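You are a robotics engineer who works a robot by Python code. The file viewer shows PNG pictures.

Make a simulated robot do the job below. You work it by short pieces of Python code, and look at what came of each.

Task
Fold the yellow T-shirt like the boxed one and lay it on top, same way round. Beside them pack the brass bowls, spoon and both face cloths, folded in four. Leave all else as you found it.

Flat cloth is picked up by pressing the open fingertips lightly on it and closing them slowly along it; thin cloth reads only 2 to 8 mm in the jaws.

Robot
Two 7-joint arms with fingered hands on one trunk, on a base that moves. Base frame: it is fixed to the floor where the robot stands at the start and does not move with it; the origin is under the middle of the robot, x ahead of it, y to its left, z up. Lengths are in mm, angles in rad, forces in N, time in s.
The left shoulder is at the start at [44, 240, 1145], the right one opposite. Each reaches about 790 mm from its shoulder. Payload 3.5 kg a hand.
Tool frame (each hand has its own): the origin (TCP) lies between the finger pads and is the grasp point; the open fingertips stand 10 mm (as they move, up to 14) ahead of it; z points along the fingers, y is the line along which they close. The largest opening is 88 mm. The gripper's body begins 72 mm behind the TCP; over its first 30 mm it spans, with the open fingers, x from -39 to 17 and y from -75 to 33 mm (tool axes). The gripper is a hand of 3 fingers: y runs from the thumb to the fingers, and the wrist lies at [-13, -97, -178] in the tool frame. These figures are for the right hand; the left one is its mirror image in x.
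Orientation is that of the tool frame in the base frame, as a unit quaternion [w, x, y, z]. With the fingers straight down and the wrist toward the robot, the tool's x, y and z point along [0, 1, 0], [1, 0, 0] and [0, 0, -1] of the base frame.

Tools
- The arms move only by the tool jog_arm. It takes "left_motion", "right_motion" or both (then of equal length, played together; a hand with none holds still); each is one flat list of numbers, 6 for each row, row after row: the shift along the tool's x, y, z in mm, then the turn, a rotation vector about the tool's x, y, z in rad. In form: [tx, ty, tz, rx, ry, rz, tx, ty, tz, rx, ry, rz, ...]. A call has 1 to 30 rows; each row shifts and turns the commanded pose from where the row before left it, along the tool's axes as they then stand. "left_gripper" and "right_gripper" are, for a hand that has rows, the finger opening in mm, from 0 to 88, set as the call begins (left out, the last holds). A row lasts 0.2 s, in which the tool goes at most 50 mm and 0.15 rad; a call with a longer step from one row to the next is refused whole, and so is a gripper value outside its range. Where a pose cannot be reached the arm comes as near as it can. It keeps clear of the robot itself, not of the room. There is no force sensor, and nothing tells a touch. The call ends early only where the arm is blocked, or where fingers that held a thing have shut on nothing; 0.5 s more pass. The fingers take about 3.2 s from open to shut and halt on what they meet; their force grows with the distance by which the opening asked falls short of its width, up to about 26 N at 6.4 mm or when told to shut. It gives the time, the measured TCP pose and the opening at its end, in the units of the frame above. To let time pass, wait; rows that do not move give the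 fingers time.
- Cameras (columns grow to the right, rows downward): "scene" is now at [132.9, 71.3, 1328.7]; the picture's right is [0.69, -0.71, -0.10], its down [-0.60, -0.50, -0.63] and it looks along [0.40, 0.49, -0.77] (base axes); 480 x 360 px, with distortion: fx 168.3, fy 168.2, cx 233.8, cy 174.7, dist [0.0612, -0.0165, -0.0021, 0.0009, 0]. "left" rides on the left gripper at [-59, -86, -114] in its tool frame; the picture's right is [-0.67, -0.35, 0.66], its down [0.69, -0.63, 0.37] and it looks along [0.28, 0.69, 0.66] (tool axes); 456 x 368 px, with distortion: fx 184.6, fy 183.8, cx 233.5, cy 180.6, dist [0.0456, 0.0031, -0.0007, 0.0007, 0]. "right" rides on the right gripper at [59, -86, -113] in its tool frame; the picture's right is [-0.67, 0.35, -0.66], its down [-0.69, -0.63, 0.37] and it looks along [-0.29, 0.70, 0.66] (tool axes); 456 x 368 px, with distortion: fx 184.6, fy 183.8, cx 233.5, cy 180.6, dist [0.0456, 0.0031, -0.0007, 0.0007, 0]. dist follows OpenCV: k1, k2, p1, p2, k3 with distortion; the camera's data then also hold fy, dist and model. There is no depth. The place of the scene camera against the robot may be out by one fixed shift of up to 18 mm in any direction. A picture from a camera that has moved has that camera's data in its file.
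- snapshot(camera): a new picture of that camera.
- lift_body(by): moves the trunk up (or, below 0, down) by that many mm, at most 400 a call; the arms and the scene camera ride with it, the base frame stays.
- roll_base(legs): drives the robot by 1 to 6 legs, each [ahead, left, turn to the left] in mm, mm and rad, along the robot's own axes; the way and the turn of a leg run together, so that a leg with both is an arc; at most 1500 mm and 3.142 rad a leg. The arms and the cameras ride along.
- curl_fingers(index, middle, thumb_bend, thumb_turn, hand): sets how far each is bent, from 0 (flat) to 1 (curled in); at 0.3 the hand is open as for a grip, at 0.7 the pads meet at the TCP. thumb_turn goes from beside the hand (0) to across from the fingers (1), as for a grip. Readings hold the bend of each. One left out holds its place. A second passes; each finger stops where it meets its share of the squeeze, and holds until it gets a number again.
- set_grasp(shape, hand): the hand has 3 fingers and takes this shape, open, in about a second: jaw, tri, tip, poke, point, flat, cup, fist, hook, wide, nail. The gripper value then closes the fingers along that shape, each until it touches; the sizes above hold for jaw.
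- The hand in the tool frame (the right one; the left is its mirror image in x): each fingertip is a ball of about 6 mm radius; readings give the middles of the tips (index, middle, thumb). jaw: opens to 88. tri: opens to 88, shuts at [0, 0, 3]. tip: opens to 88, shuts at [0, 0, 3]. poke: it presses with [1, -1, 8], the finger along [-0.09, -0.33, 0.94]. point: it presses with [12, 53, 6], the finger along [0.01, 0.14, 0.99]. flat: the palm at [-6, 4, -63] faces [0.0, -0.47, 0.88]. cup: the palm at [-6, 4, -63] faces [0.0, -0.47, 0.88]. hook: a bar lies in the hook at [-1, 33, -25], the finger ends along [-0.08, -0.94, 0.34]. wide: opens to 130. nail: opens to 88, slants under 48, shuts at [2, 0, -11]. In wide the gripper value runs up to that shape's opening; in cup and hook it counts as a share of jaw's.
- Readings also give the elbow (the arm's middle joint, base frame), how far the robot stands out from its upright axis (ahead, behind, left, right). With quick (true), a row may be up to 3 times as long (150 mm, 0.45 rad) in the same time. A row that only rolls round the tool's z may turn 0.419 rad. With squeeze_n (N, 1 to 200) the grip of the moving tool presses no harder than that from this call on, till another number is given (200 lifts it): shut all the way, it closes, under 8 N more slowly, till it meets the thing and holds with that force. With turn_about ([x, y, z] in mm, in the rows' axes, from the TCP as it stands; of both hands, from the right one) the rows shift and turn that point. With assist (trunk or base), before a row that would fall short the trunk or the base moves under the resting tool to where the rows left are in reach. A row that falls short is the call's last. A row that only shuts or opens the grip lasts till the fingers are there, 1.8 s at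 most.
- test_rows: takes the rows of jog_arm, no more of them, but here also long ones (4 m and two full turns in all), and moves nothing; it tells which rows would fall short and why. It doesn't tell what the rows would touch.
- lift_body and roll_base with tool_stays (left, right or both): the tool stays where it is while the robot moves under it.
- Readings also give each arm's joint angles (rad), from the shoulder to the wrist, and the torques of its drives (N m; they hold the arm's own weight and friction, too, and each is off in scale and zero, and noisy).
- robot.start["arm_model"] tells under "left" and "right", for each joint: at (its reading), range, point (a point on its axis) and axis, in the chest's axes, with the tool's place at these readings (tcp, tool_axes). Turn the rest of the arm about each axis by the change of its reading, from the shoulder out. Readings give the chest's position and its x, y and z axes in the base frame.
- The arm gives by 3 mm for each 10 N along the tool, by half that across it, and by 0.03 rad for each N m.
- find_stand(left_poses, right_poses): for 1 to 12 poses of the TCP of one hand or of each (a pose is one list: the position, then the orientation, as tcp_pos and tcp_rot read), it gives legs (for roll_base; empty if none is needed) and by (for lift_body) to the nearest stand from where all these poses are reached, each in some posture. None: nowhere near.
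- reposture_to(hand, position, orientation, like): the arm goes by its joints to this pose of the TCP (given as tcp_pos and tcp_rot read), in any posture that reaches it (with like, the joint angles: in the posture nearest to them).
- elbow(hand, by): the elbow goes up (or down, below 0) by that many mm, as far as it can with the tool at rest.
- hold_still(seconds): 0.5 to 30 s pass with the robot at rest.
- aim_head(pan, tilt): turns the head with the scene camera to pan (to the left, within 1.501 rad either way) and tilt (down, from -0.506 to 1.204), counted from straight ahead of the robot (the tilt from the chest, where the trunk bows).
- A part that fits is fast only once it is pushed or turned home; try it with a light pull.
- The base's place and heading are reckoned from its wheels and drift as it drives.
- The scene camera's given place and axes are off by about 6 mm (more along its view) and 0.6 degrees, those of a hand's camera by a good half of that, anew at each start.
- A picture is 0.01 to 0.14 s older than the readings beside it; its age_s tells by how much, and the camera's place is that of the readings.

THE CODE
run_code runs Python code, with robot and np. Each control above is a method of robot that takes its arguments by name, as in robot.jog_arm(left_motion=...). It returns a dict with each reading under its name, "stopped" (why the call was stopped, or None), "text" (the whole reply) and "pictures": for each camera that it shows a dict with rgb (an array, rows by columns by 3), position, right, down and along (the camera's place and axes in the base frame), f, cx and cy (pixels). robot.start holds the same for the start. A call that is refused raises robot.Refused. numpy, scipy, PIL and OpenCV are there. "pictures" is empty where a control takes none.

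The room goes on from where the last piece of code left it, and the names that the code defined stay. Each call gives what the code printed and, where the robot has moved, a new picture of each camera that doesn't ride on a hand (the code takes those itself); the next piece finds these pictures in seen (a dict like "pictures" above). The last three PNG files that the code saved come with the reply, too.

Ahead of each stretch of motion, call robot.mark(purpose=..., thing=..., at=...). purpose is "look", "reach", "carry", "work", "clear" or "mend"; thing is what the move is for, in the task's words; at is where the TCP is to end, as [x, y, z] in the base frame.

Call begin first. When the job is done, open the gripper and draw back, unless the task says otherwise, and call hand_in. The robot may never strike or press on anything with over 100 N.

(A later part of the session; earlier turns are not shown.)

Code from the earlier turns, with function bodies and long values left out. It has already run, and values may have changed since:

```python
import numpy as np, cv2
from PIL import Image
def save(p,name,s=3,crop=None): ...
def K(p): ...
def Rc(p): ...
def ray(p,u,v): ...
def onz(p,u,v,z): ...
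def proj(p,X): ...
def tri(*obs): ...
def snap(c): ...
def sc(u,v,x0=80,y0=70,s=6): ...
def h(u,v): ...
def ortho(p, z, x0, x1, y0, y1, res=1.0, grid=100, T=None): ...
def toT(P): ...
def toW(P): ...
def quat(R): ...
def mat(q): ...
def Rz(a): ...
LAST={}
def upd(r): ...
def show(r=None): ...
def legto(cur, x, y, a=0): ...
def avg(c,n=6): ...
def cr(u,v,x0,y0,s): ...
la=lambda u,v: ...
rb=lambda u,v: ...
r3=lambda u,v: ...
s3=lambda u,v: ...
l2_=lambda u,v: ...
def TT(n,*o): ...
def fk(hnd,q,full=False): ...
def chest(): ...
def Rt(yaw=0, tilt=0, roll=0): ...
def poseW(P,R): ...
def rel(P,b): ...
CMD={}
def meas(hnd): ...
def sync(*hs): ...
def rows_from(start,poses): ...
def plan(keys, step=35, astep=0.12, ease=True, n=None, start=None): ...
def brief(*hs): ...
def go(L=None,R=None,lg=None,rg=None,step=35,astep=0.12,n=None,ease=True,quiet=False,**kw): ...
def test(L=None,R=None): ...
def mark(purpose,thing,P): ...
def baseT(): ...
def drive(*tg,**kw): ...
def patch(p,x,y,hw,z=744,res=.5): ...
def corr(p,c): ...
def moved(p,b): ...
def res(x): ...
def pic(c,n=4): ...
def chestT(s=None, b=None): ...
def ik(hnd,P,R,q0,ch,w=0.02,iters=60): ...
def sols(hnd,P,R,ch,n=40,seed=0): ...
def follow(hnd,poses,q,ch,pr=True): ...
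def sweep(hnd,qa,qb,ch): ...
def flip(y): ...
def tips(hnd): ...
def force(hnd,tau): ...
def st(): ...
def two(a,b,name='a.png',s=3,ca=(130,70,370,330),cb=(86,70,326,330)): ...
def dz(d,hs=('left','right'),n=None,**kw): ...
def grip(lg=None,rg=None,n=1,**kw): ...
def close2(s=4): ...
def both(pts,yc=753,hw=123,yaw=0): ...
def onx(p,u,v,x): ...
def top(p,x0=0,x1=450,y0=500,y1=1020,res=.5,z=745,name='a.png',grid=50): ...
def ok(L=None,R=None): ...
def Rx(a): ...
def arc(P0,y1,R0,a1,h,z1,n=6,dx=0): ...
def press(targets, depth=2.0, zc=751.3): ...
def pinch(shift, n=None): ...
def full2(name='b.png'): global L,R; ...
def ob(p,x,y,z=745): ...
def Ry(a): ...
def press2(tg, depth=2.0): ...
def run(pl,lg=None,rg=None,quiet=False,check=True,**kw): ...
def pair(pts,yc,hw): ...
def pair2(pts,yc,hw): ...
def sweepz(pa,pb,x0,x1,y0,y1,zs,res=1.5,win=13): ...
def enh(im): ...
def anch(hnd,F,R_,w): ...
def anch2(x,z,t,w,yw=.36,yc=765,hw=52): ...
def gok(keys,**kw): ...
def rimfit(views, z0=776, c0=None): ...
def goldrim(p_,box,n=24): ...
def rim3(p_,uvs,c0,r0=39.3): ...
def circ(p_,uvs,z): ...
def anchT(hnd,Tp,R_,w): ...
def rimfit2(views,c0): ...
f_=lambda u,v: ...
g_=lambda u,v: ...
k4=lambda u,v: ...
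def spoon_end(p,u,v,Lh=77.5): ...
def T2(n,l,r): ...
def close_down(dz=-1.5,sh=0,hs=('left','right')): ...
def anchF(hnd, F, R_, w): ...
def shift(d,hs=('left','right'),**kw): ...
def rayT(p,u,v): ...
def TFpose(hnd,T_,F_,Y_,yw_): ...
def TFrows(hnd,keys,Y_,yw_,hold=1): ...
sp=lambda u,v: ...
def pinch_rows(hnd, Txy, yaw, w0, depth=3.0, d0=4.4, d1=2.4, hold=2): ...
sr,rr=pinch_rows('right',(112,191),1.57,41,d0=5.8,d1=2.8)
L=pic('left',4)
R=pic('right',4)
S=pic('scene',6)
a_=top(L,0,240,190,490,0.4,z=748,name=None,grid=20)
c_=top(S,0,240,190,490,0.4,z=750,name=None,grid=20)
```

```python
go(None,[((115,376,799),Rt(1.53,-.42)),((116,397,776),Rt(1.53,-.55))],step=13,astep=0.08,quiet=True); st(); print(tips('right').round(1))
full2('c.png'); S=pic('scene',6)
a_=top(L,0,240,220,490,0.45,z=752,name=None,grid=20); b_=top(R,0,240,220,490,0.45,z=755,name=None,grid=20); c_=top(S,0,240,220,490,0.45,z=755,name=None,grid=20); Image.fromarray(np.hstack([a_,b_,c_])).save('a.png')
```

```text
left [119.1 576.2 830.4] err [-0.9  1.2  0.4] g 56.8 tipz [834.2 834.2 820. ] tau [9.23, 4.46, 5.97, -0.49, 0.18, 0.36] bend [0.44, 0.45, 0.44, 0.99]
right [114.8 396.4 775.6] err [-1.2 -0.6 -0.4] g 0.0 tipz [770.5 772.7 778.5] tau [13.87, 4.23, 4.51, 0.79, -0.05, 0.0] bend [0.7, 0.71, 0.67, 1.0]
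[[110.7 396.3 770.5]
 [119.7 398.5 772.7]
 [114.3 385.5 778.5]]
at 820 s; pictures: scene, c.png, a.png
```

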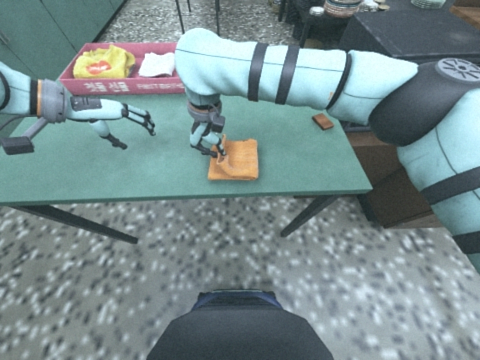

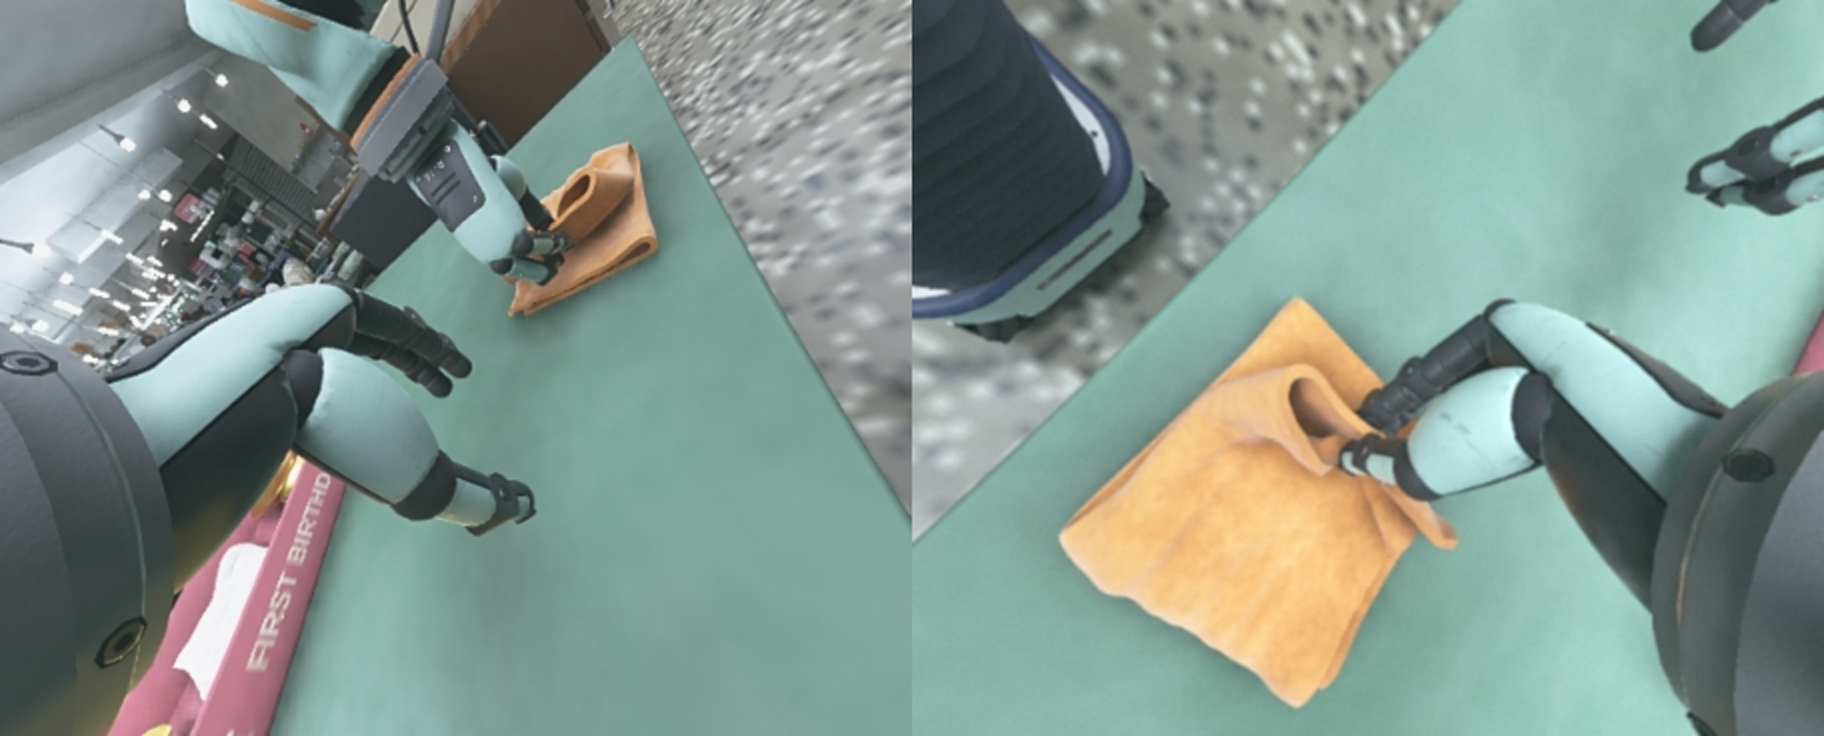

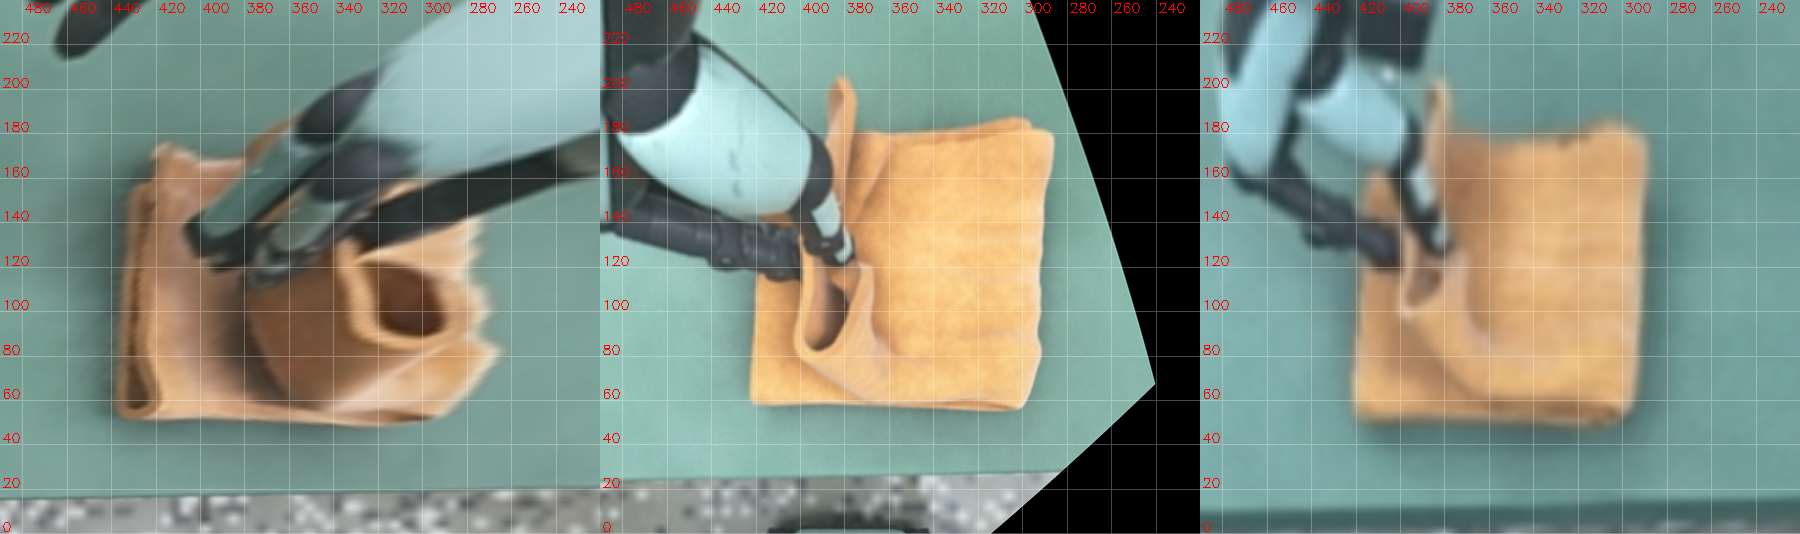

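```python
mark('clear','orange face cloth',(114,428,766))
yw2=1.53
go(None,[anchT('right',(114,388,771),Rt(yw2,-.5),0)],step=8,quiet=True)
pl=plan({'right':[anchT('right',(114,389,769),Rt(yw2,-.28),22),anchT('right',(114,390,766),Rt(yw2,-.1),44),anchT('right',(114,391,763),Rt(yw2,0.06),66)]},n=12,ease=False)
pl['right']+=[pl['right'][-1]]
run(pl,None,66,quiet=True); st()
full2('c.png'); S=pic('scene',6)
a_=top(L,0,240,220,490,0.45,z=752,name=None,grid=20); b_=top(R,0,240,220,490,0.45,z=757,name=None,grid=20); c_=top(S,0,240,220,490,0.45,z=757,name=None,grid=20); Image.fromarray(np.hstack([a_,b_,c_])).save('a.png')
```

```text
left [119.  576.1 830.5] err [-1.   1.1  0.5] g 56.8 tipz [834.3 834.3 820.1] tau [9.05, 4.67, 5.83, -0.63, 0.18, 0.37] bend [0.44, 0.45, 0.44, 0.99]
right [115.  429.2 768.2] err [-0.6 -0.9  0.3] g 65.4 tipz [767.9 767.4 763.1] tau [12.37, 2.79, 4.9, 1.53, 0.12, 0.35] bend [0.4, 0.4, 0.41, 0.99]
at 823 s; pictures: scene, c.png, a.png
```

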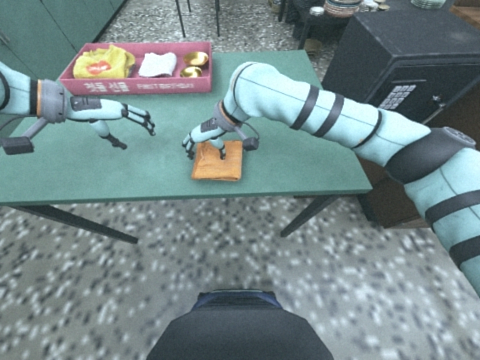

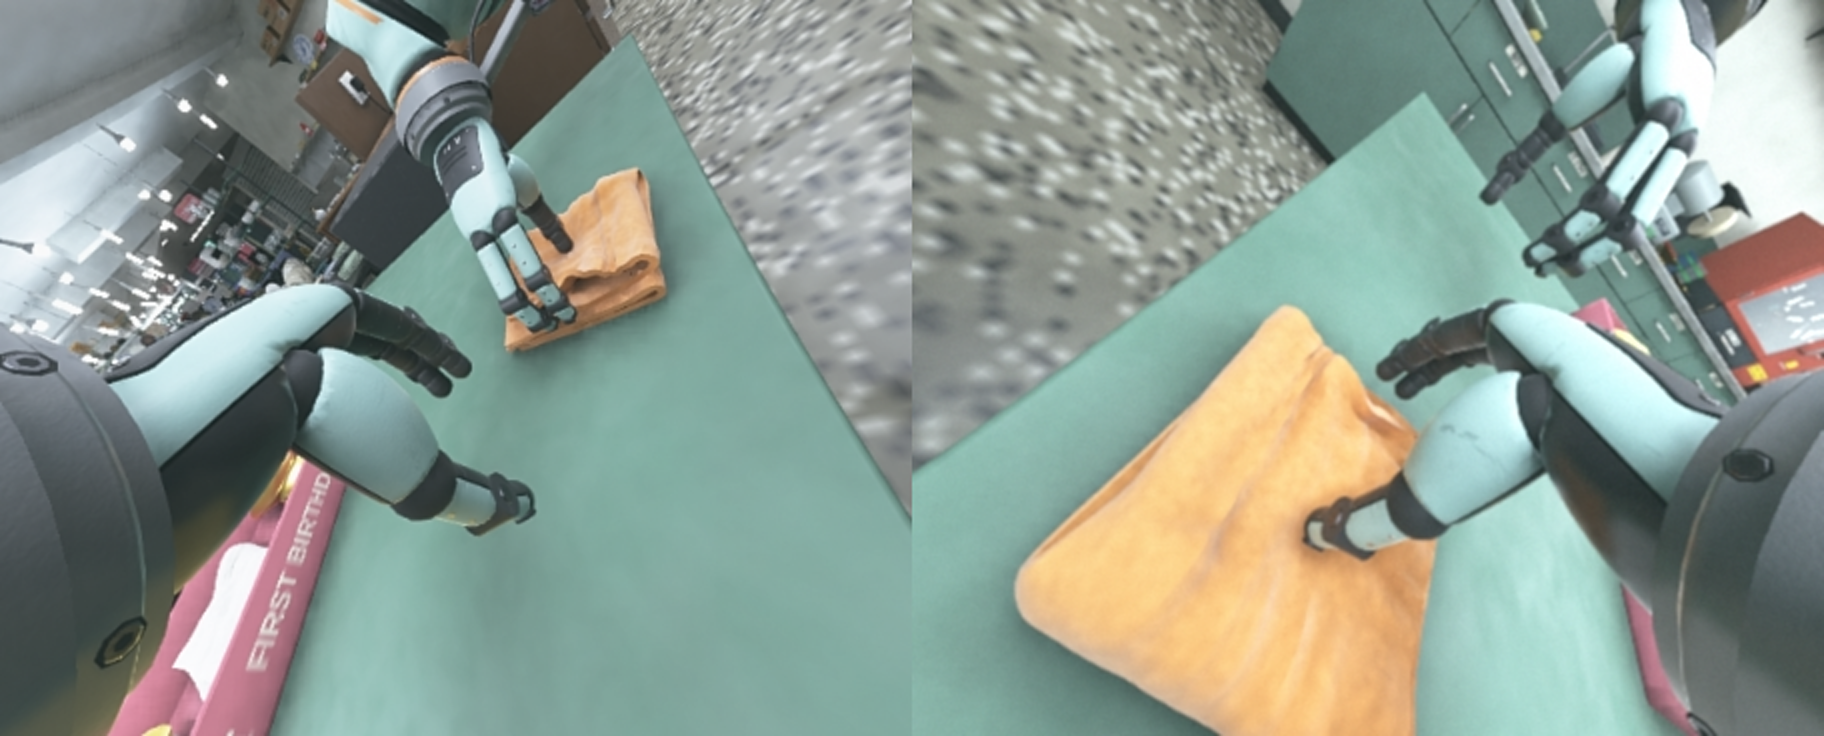

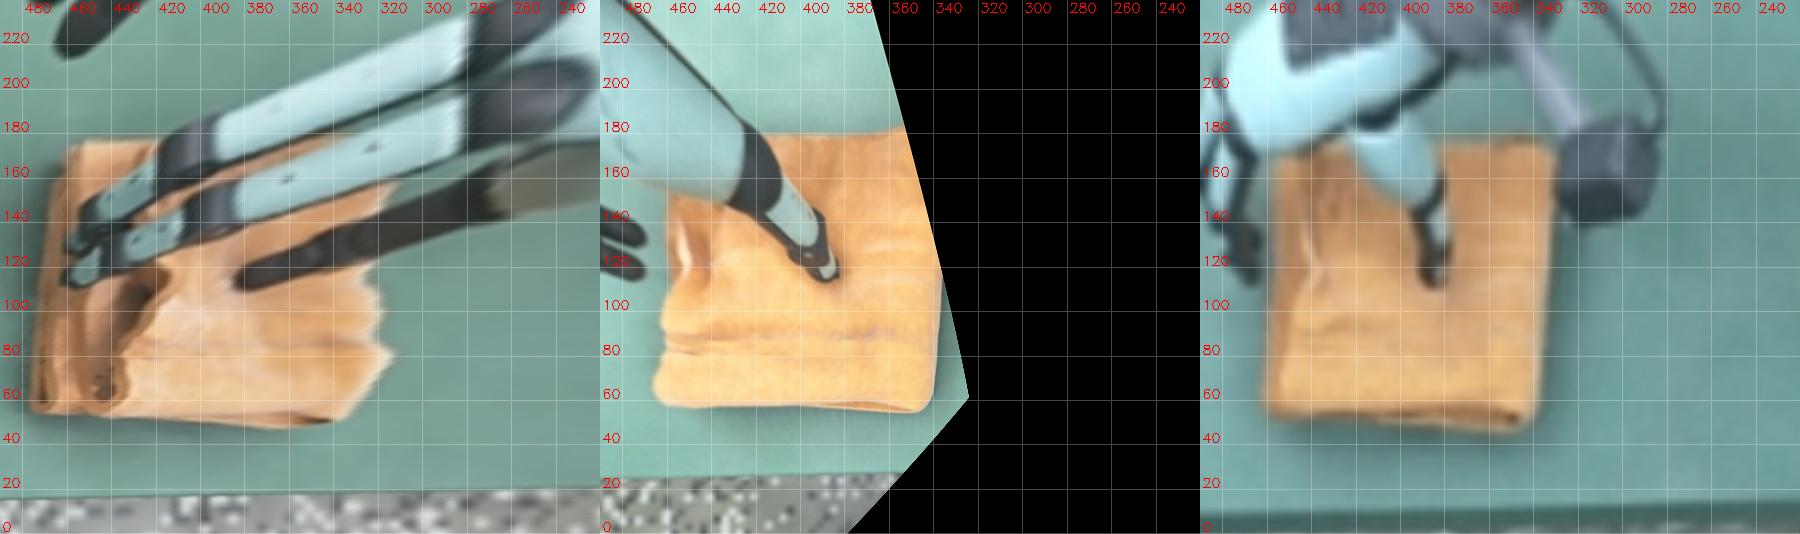

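```python
Pr,Rr=CMD['right']
go(None,[(Pr+[0,0,26],Rr)],step=12,quiet=True)
mark('reach','orange face cloth',(60,408,760))
go([((122,565,835),Rt(-.9,.2)),((122,440,820),Rt(-.3,.12))],[((118,330,850),Rt(1.4,.1)),((125,190,850),Rt(1.1,.2))],lg=66,rg=40,step=35,quiet=True)
drive((-495,355,0)); brief()
full2('c.png'); S=pic('scene',8)
a_=top(L,-20,220,280,520,0.4,z=755,name=None,grid=20); b_=top(R,-20,220,280,520,0.4,z=755,name=None,grid=20); c_=top(S,-20,220,280,520,0.4,z=755,name=None,grid=20); Image.fromarray(np.hstack([a_,b_,c_])).save('a.png')
a_=top(L,-20,80,280,520,0.4,z=741.3,name=None,grid=10); b_=top(R,-20,80,280,520,0.4,z=741.3,name=None,grid=10); c_=top(S,-20,80,280,520,0.4,z=741.3,name=None,grid=10); Image.fromarray(np.hstack([a_,b_,c_])).save('b.png')
```

```text
base [-494.568  357.201   -0.001] None
left [ 62.4 442.1 819.9] err [0. 0. 0.] 0.0 grip 66.6 q [2.035, 1.183, -1.529, 2.227, 1.304, -1.325, 1.801] el [-111.  764. 1048.]
right [ 67.  191.3 849.2] err [0. 0. 0.] 0.0 grip 40.4 q [1.293, 1.379, -0.656, 1.981, 2.079, -1.093, 0.051] el [-183. -132.  954.]
at 829 s; pictures: scene, c.png, a.png, b.png
```

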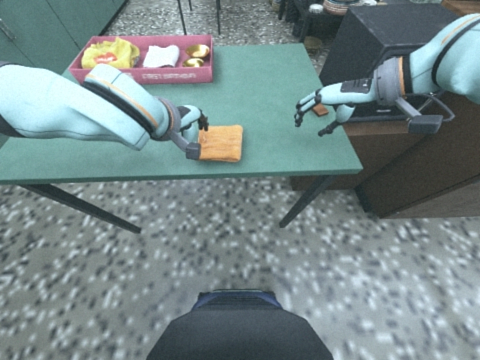

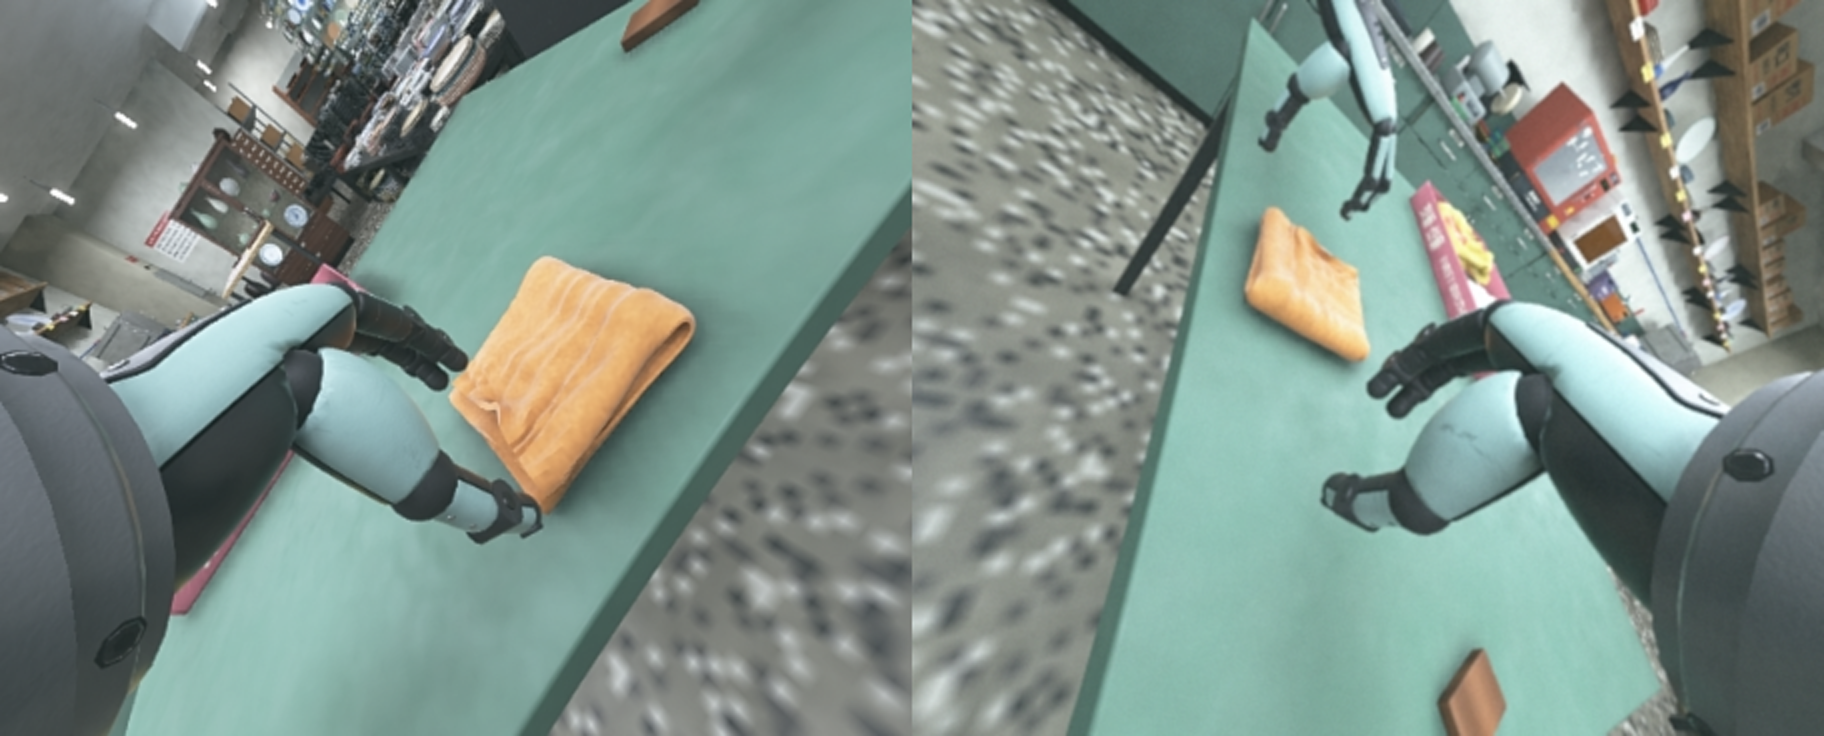

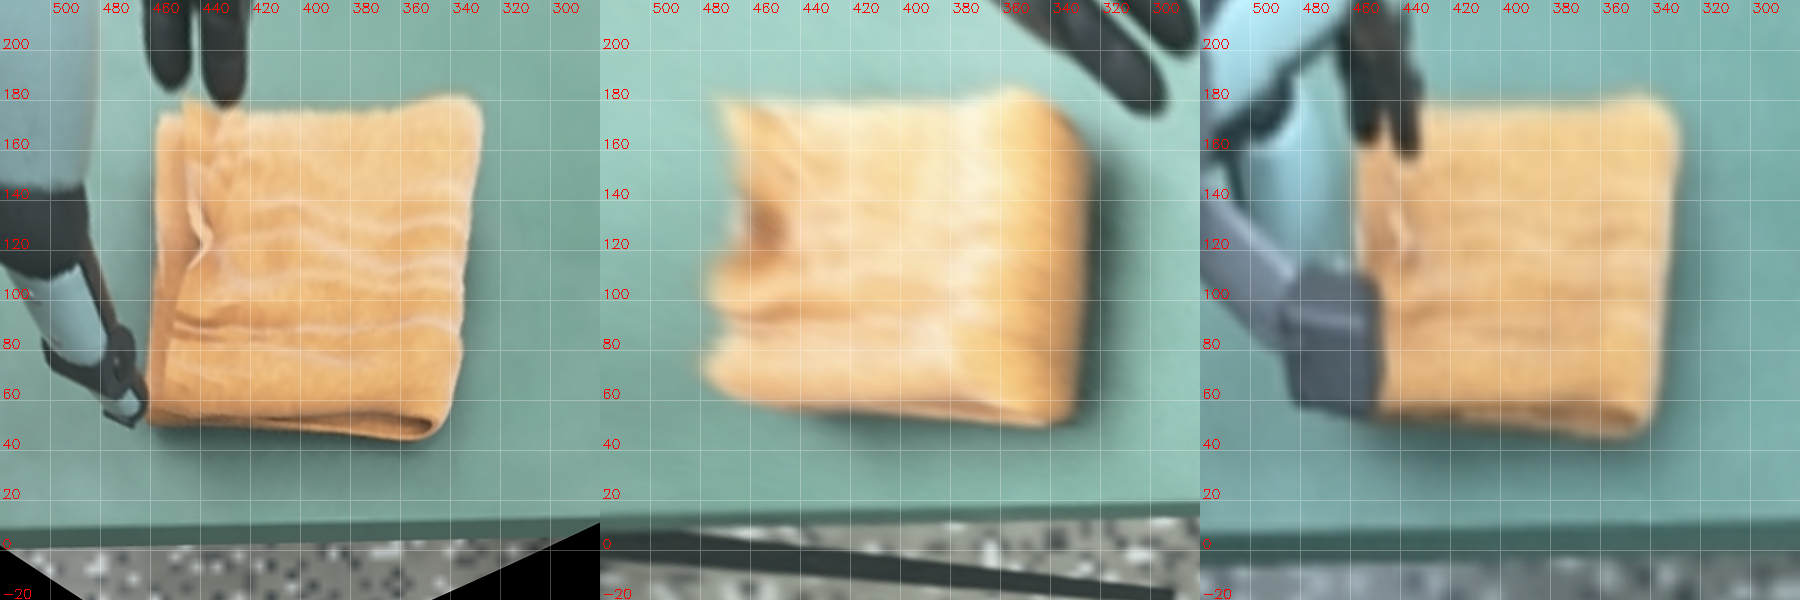

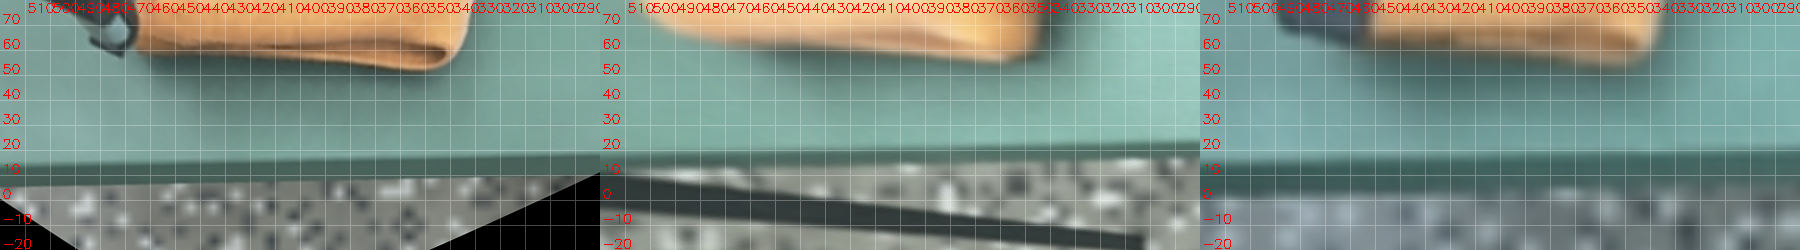

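```python
Y=396; yw=-0.2
K1=TFpose('left',(2,698),(53,757.5),Y,yw)
seq=[anch('left',(99,Y+6,785),Rt(yw,.1),66),anch('left',(99,Y,757.5),Rt(yw,.1),66)]
seq2=[anch('left',(85,Y,757.5),Rt(yw,.13),66),anch('left',(74,Y,757.5),Rt(yw,.3),66),anch('left',(62,Y,757.5),Rt(yw,.6),66),anch('left',(53,Y,757.5),Rt(yw,K1[2]),66)]
print(ok(seq+seq2,None))
mark('reach','orange face cloth',seq[-1][0])
go(seq,None,step=14,quiet=True); st()
mark('work','orange face cloth',seq2[-1][0])
go(seq2,None,step=10,astep=0.08,quiet=True); st(); print(tips('left').round(1))
full2('c.png'); S=pic('scene',6)
b_=top(R,-40,200,280,520,0.4,z=752,name=None,grid=20); c_=top(S,-40,200,280,520,0.4,z=752,name=None,grid=20); a_=top(L,-40,200,280,520,0.4,z=752,name=None,grid=20); Image.fromarray(np.hstack([a_,b_,c_])).save('a.png')
```

```text
True
left [ 59.9 401.9 758.1] err [-0.4  0.1  1.7] g 66.6 tipz [759.1 759.1 751.7] tau [11.61, 3.29, 4.99, 0.61, -0.18, 0.06] bend [0.4, 0.4, 0.39, 0.99]
right [ 66.1 191.2 850.1] err [-0.9 -0.   0.9] g 40.4 tipz [852.1 852.6 842.5] tau [8.54, 7.27, 4.8, 0.29, 0.04, 0.28] bend [0.52, 0.52, 0.5, 1.0]
left [ 24.3 399.6 731.6] err [-1.1  0.1  1.6] g 66.8 tipz [758.9 758.6 700.5] tau [9.64, 3.74, 3.36, 2.95, -0.17, -0.16] bend [0.4, 0.4, 0.4, 0.99]
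right [ 66.2 191.1 850.1] err [-0.8 -0.2  0.9] g 40.4 tipz [852.1 852.6 842.5] tau [8.59, 7.65, 4.66, 0.41, 0.04, 0.29] bend [0.52, 0.52, 0.5, 1.0]
[[ 50.8 389.2 758.9]
 [ 54.2 403.2 758.6]
 [  0.8 404.2 700.5]]
at 834 s; pictures: scene, c.png, a.png
```

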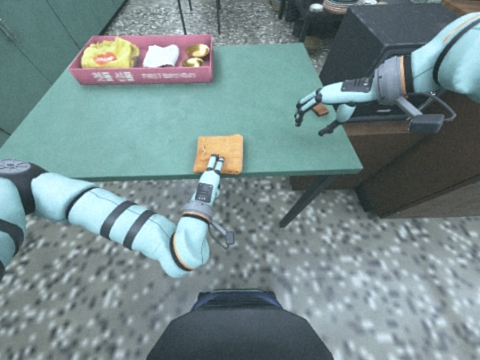

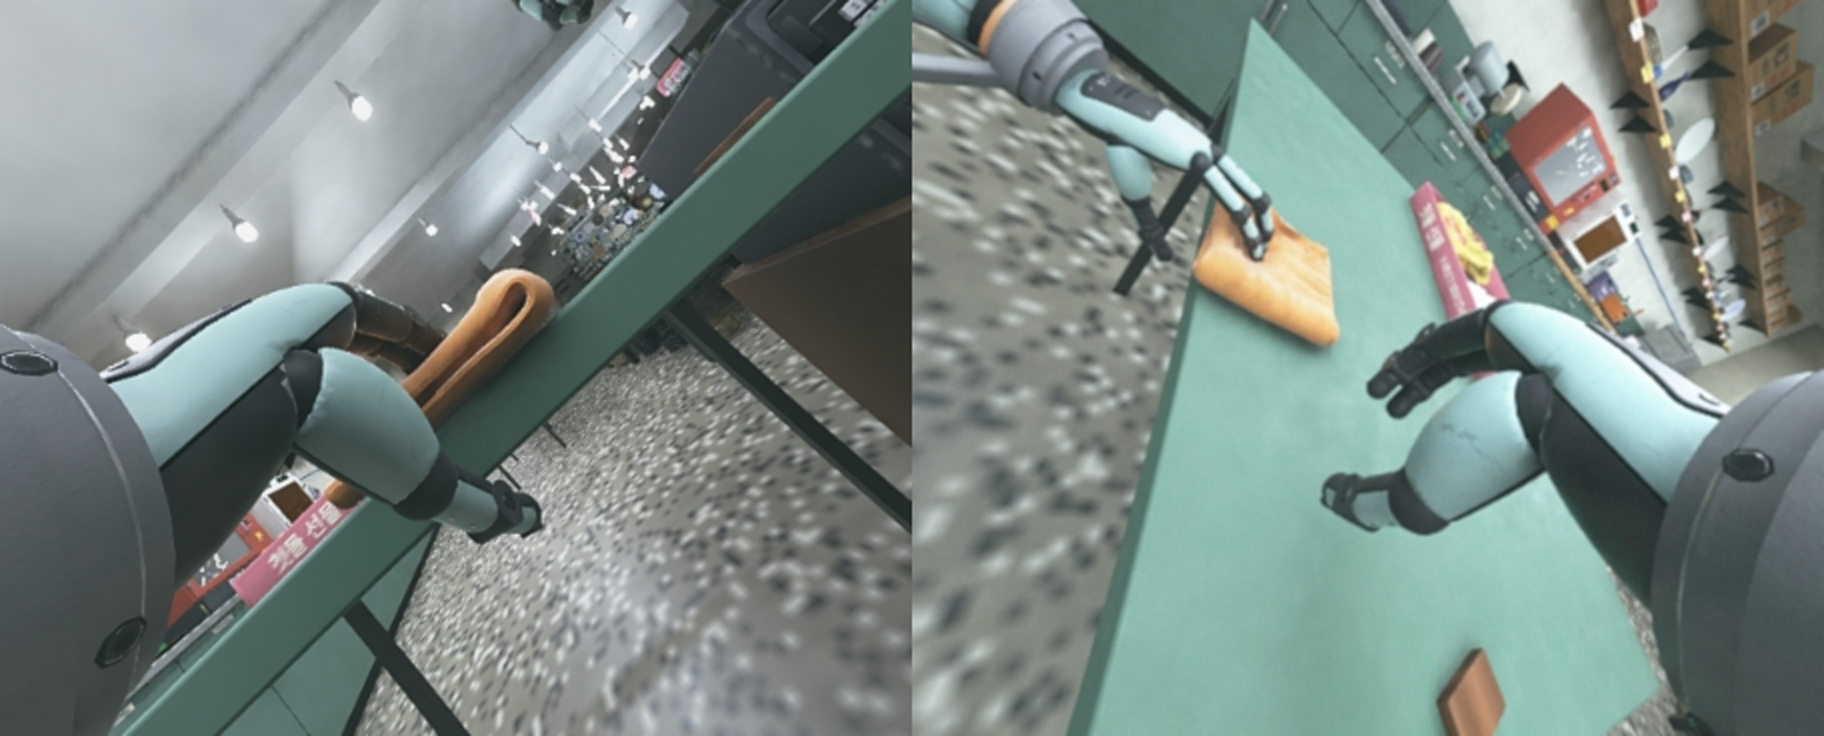

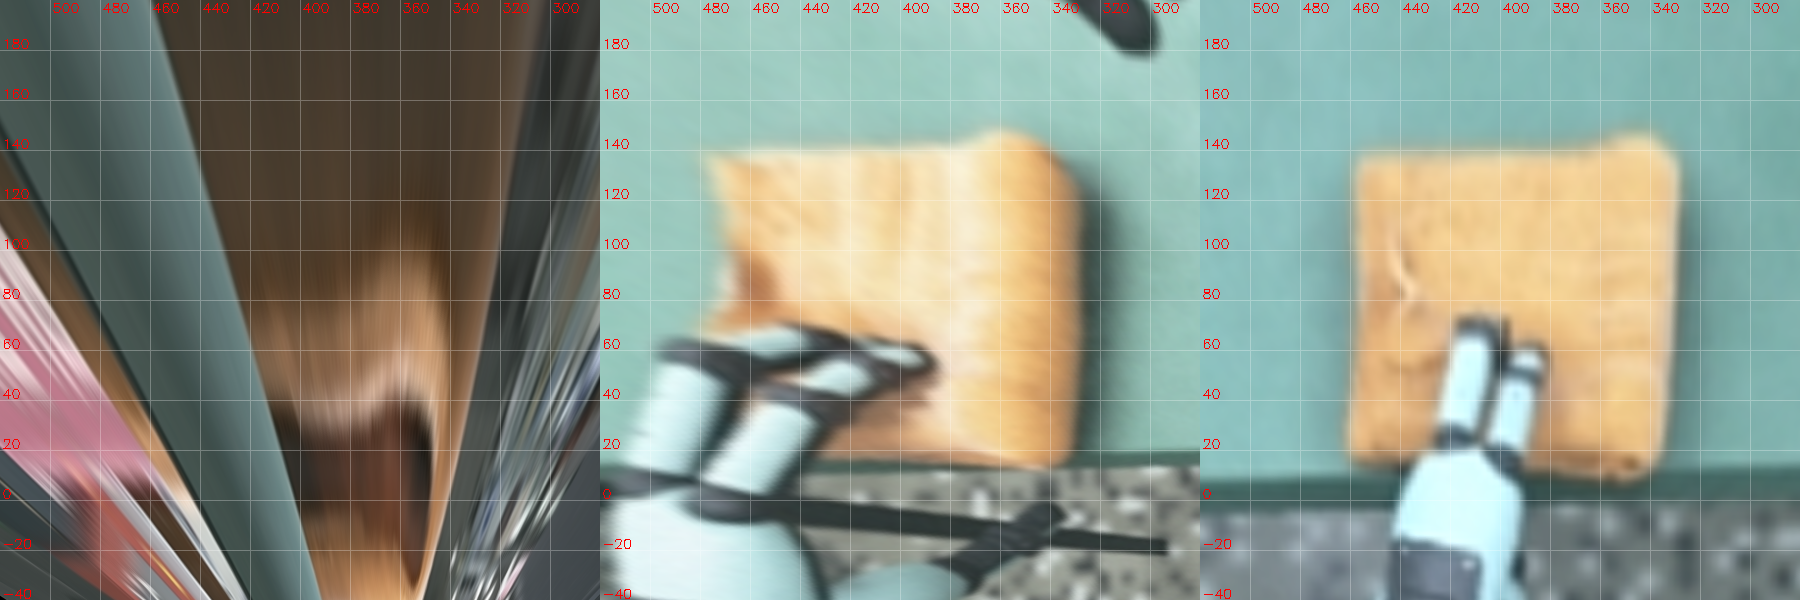

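```python
pl,w_=TFrows('left',[((2,698),(53,757.5)),((6,712),(51,757.5)),((7,725),(43,757.5)),((7,731),(28,757.5))],Y,yw); print(w_)
run(pl,float(round(w_)),None,quiet=True); st(); print(tips('left').round(1))
L=pic('left',4);R=pic('right',4); two(L,R,'c.png',s=5,ca=(150,110,320,280),cb=(80,40,250,210))
```

```text
21.77889800296811
left [ 14.8 396.3 747.5] err [-0.2 -0.3  1.4] g 18.6 tipz [756.7 756.8 741.2] tau [8.91, 3.32, 3.1, 3.3, 0.13, 0.09] bend [0.63, 0.62, 0.64, 1.0]
right [ 66.3 191.2 849.9] err [-0.7 -0.1  0.7] g 40.4 tipz [851.9 852.4 842.3] tau [9.02, 7.56, 4.85, 0.6, 0.06, 0.29] bend [0.52, 0.52, 0.5, 1.0]
[[ 24.5 389.3 756.7]
 [ 27.8 403.8 756.8]
 [  9.4 396.1 741.2]]
at 837 s; pictures: scene, c.png
```

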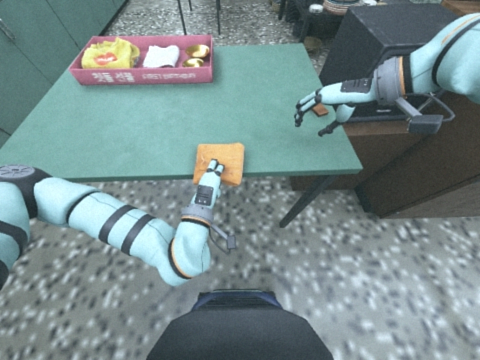

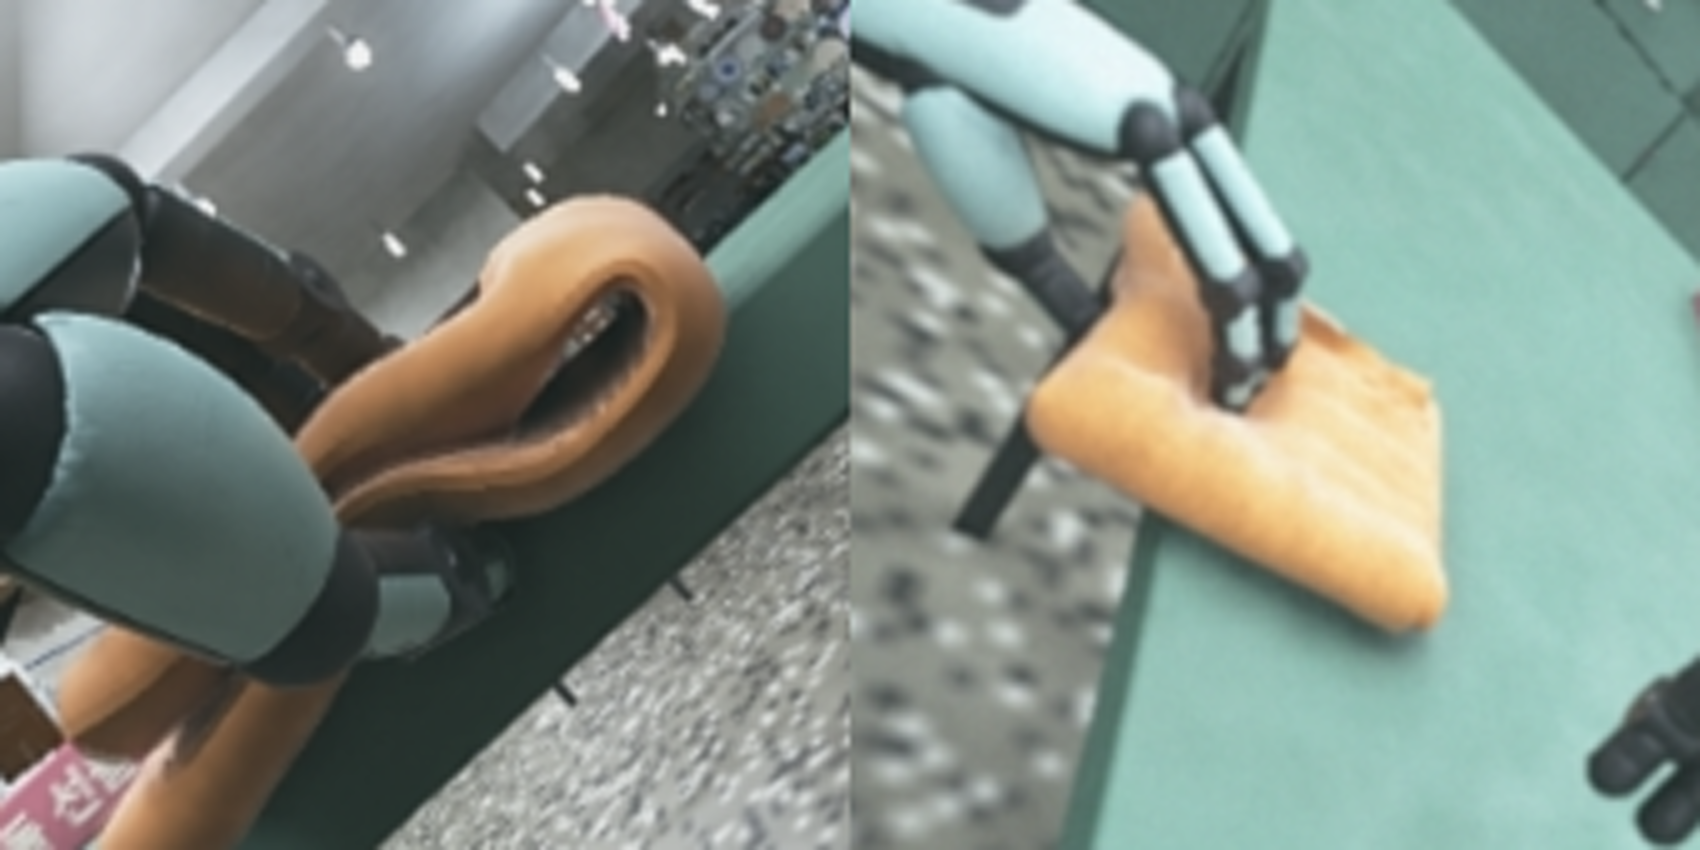

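```python
pl=plan({'left':[anch('left',(17,Y,757),Rt(yw,.95),5)]},n=3,ease=False); pl['left']+=[pl['left'][-1]]*3
run(pl,0,None,quiet=True); st()
mark('carry','orange face cloth',(584,640,790))
go([(CMD['left'][0]+[12,0,38],Rt(yw,.85))],None,step=12,quiet=True); st()
L=pic('left',4);R=pic('right',4); two(L,R,'c.png',s=5,ca=(150,110,320,280),cb=(80,20,250,190))
```

```text
left [  8.3 395.7 752.7] err [-1.2  0.2  1. ] g 9.6 tipz [761.1 760.8 747. ] tau [10.14, 3.26, 3.58, 3.13, -0.32, -0.25] bend [0.64, 0.66, 0.66, 1.0]
right [ 66.3 191.2 850. ] err [-0.7 -0.1  0.8] g 40.4 tipz [852.  852.5 842.4] tau [8.93, 7.3, 4.7, 0.54, 0.05, 0.29] bend [0.52, 0.52, 0.5, 1.0]
left [ 20.7 395.6 790.4] err [-0.9  0.1  0.7] g 9.2 tipz [797.8 795.7 784.3] tau [10.3, 3.48, 4.37, 2.99, -0.7, -0.53] bend [0.64, 0.66, 0.66, 1.0]
right [ 66.4 191.2 850. ] err [-0.5 -0.   0.8] g 40.4 tipz [852.  852.5 842.4] tau [8.44, 8.31, 4.82, 0.79, 0.05, 0.3] bend [0.52, 0.52, 0.5, 1.0]
at 840 s; pictures: scene, c.png
```

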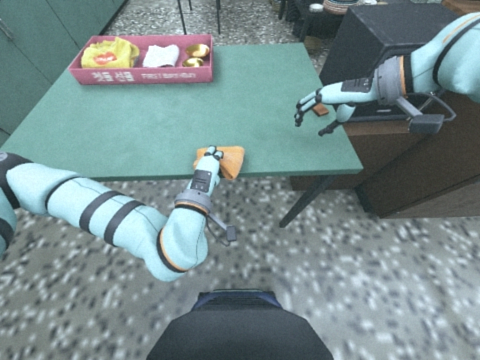

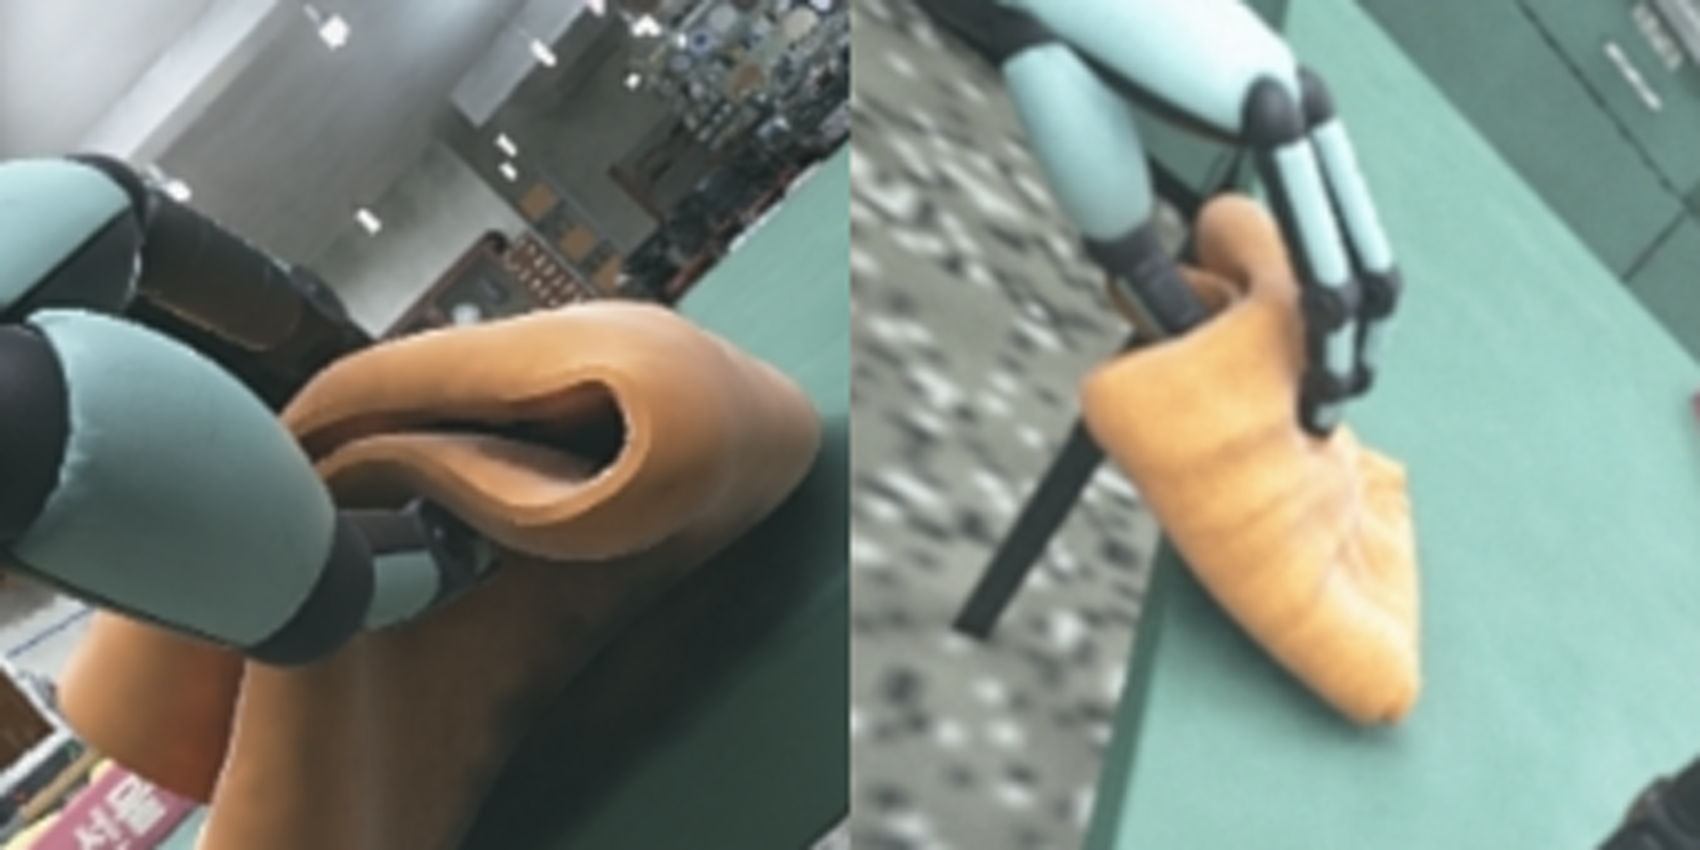

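```python
go([((60,410,870),Rt(yw,.7)),((165,530,915),Rt(yw,.45)),((254,630,920),Rt(-.25,.15))],None,step=26,quiet=True); brief()
print(toT(LAST['right_elbow']).round(), toT(LAST['left_elbow']).round())
full2('b.png')
```

```text
left [253.3 631.  920.3] err [-0.7  1.   0.3] 0.004 grip 4.2 q [1.983, 1.278, -1.346, 1.33, 1.836, -1.075, 0.616] el [-129.  788. 1045.]
right [ 66.3 191.7 850.2] err [-0.7  0.4  1. ] 0.002 grip 40.4 q [1.295, 1.382, -0.654, 1.986, 2.08, -1.093, 0.052] el [-183. -132.  954.]
[-183. -132.  954.] [-129.  788. 1045.]
at 846 s; pictures: scene, b.png
```

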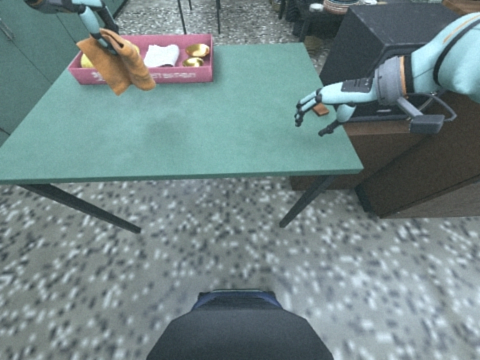

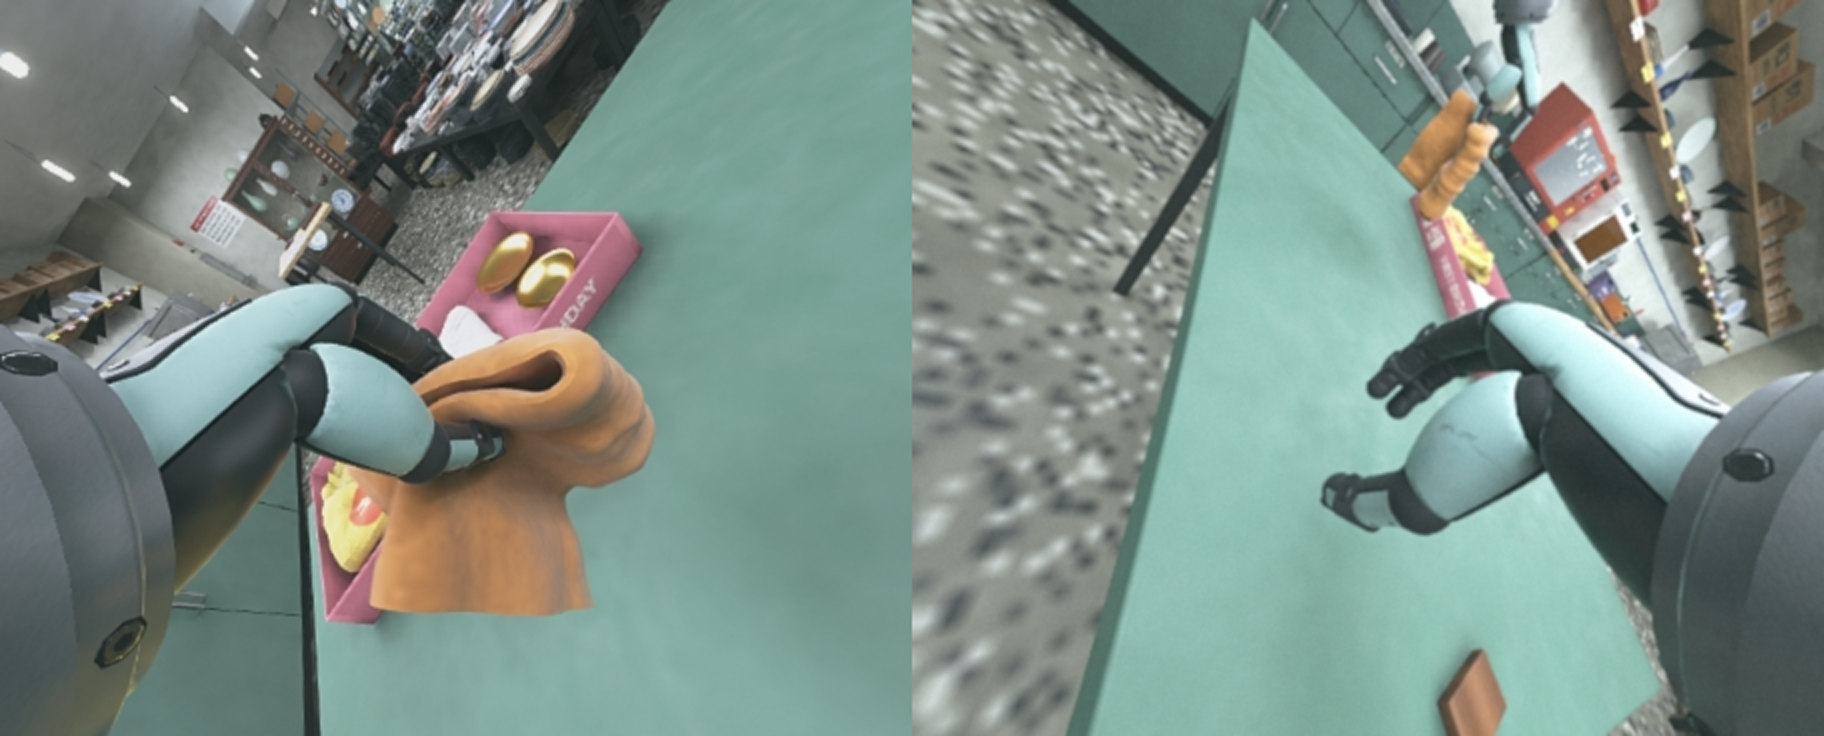

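```python
drive((-241,375,0)); brief()
full2('b.png'); S=pic('scene',8); save(S,'a.png',6,(60,0,260,150))
top(S,380,720,400,950,0.5,z=762,name='c.png',grid=50)
```

```text
base [-244.101  379.289    0.005] None
left [508.  651.9 921.1] err [0. 0. 0.] 0.0 grip 4.0 q [1.983, 1.278, -1.346, 1.333, 1.834, -1.075, 0.62] el [ 125.  807. 1045.]
right [322.9 212.1 850.1] err [0. 0. 0.] 0.0 grip 40.4 q [1.293, 1.384, -0.653, 1.986, 2.079, -1.093, 0.052] el [  75. -113.  954.]
at 849 s; pictures: scene, b.png, a.png, c.png
```

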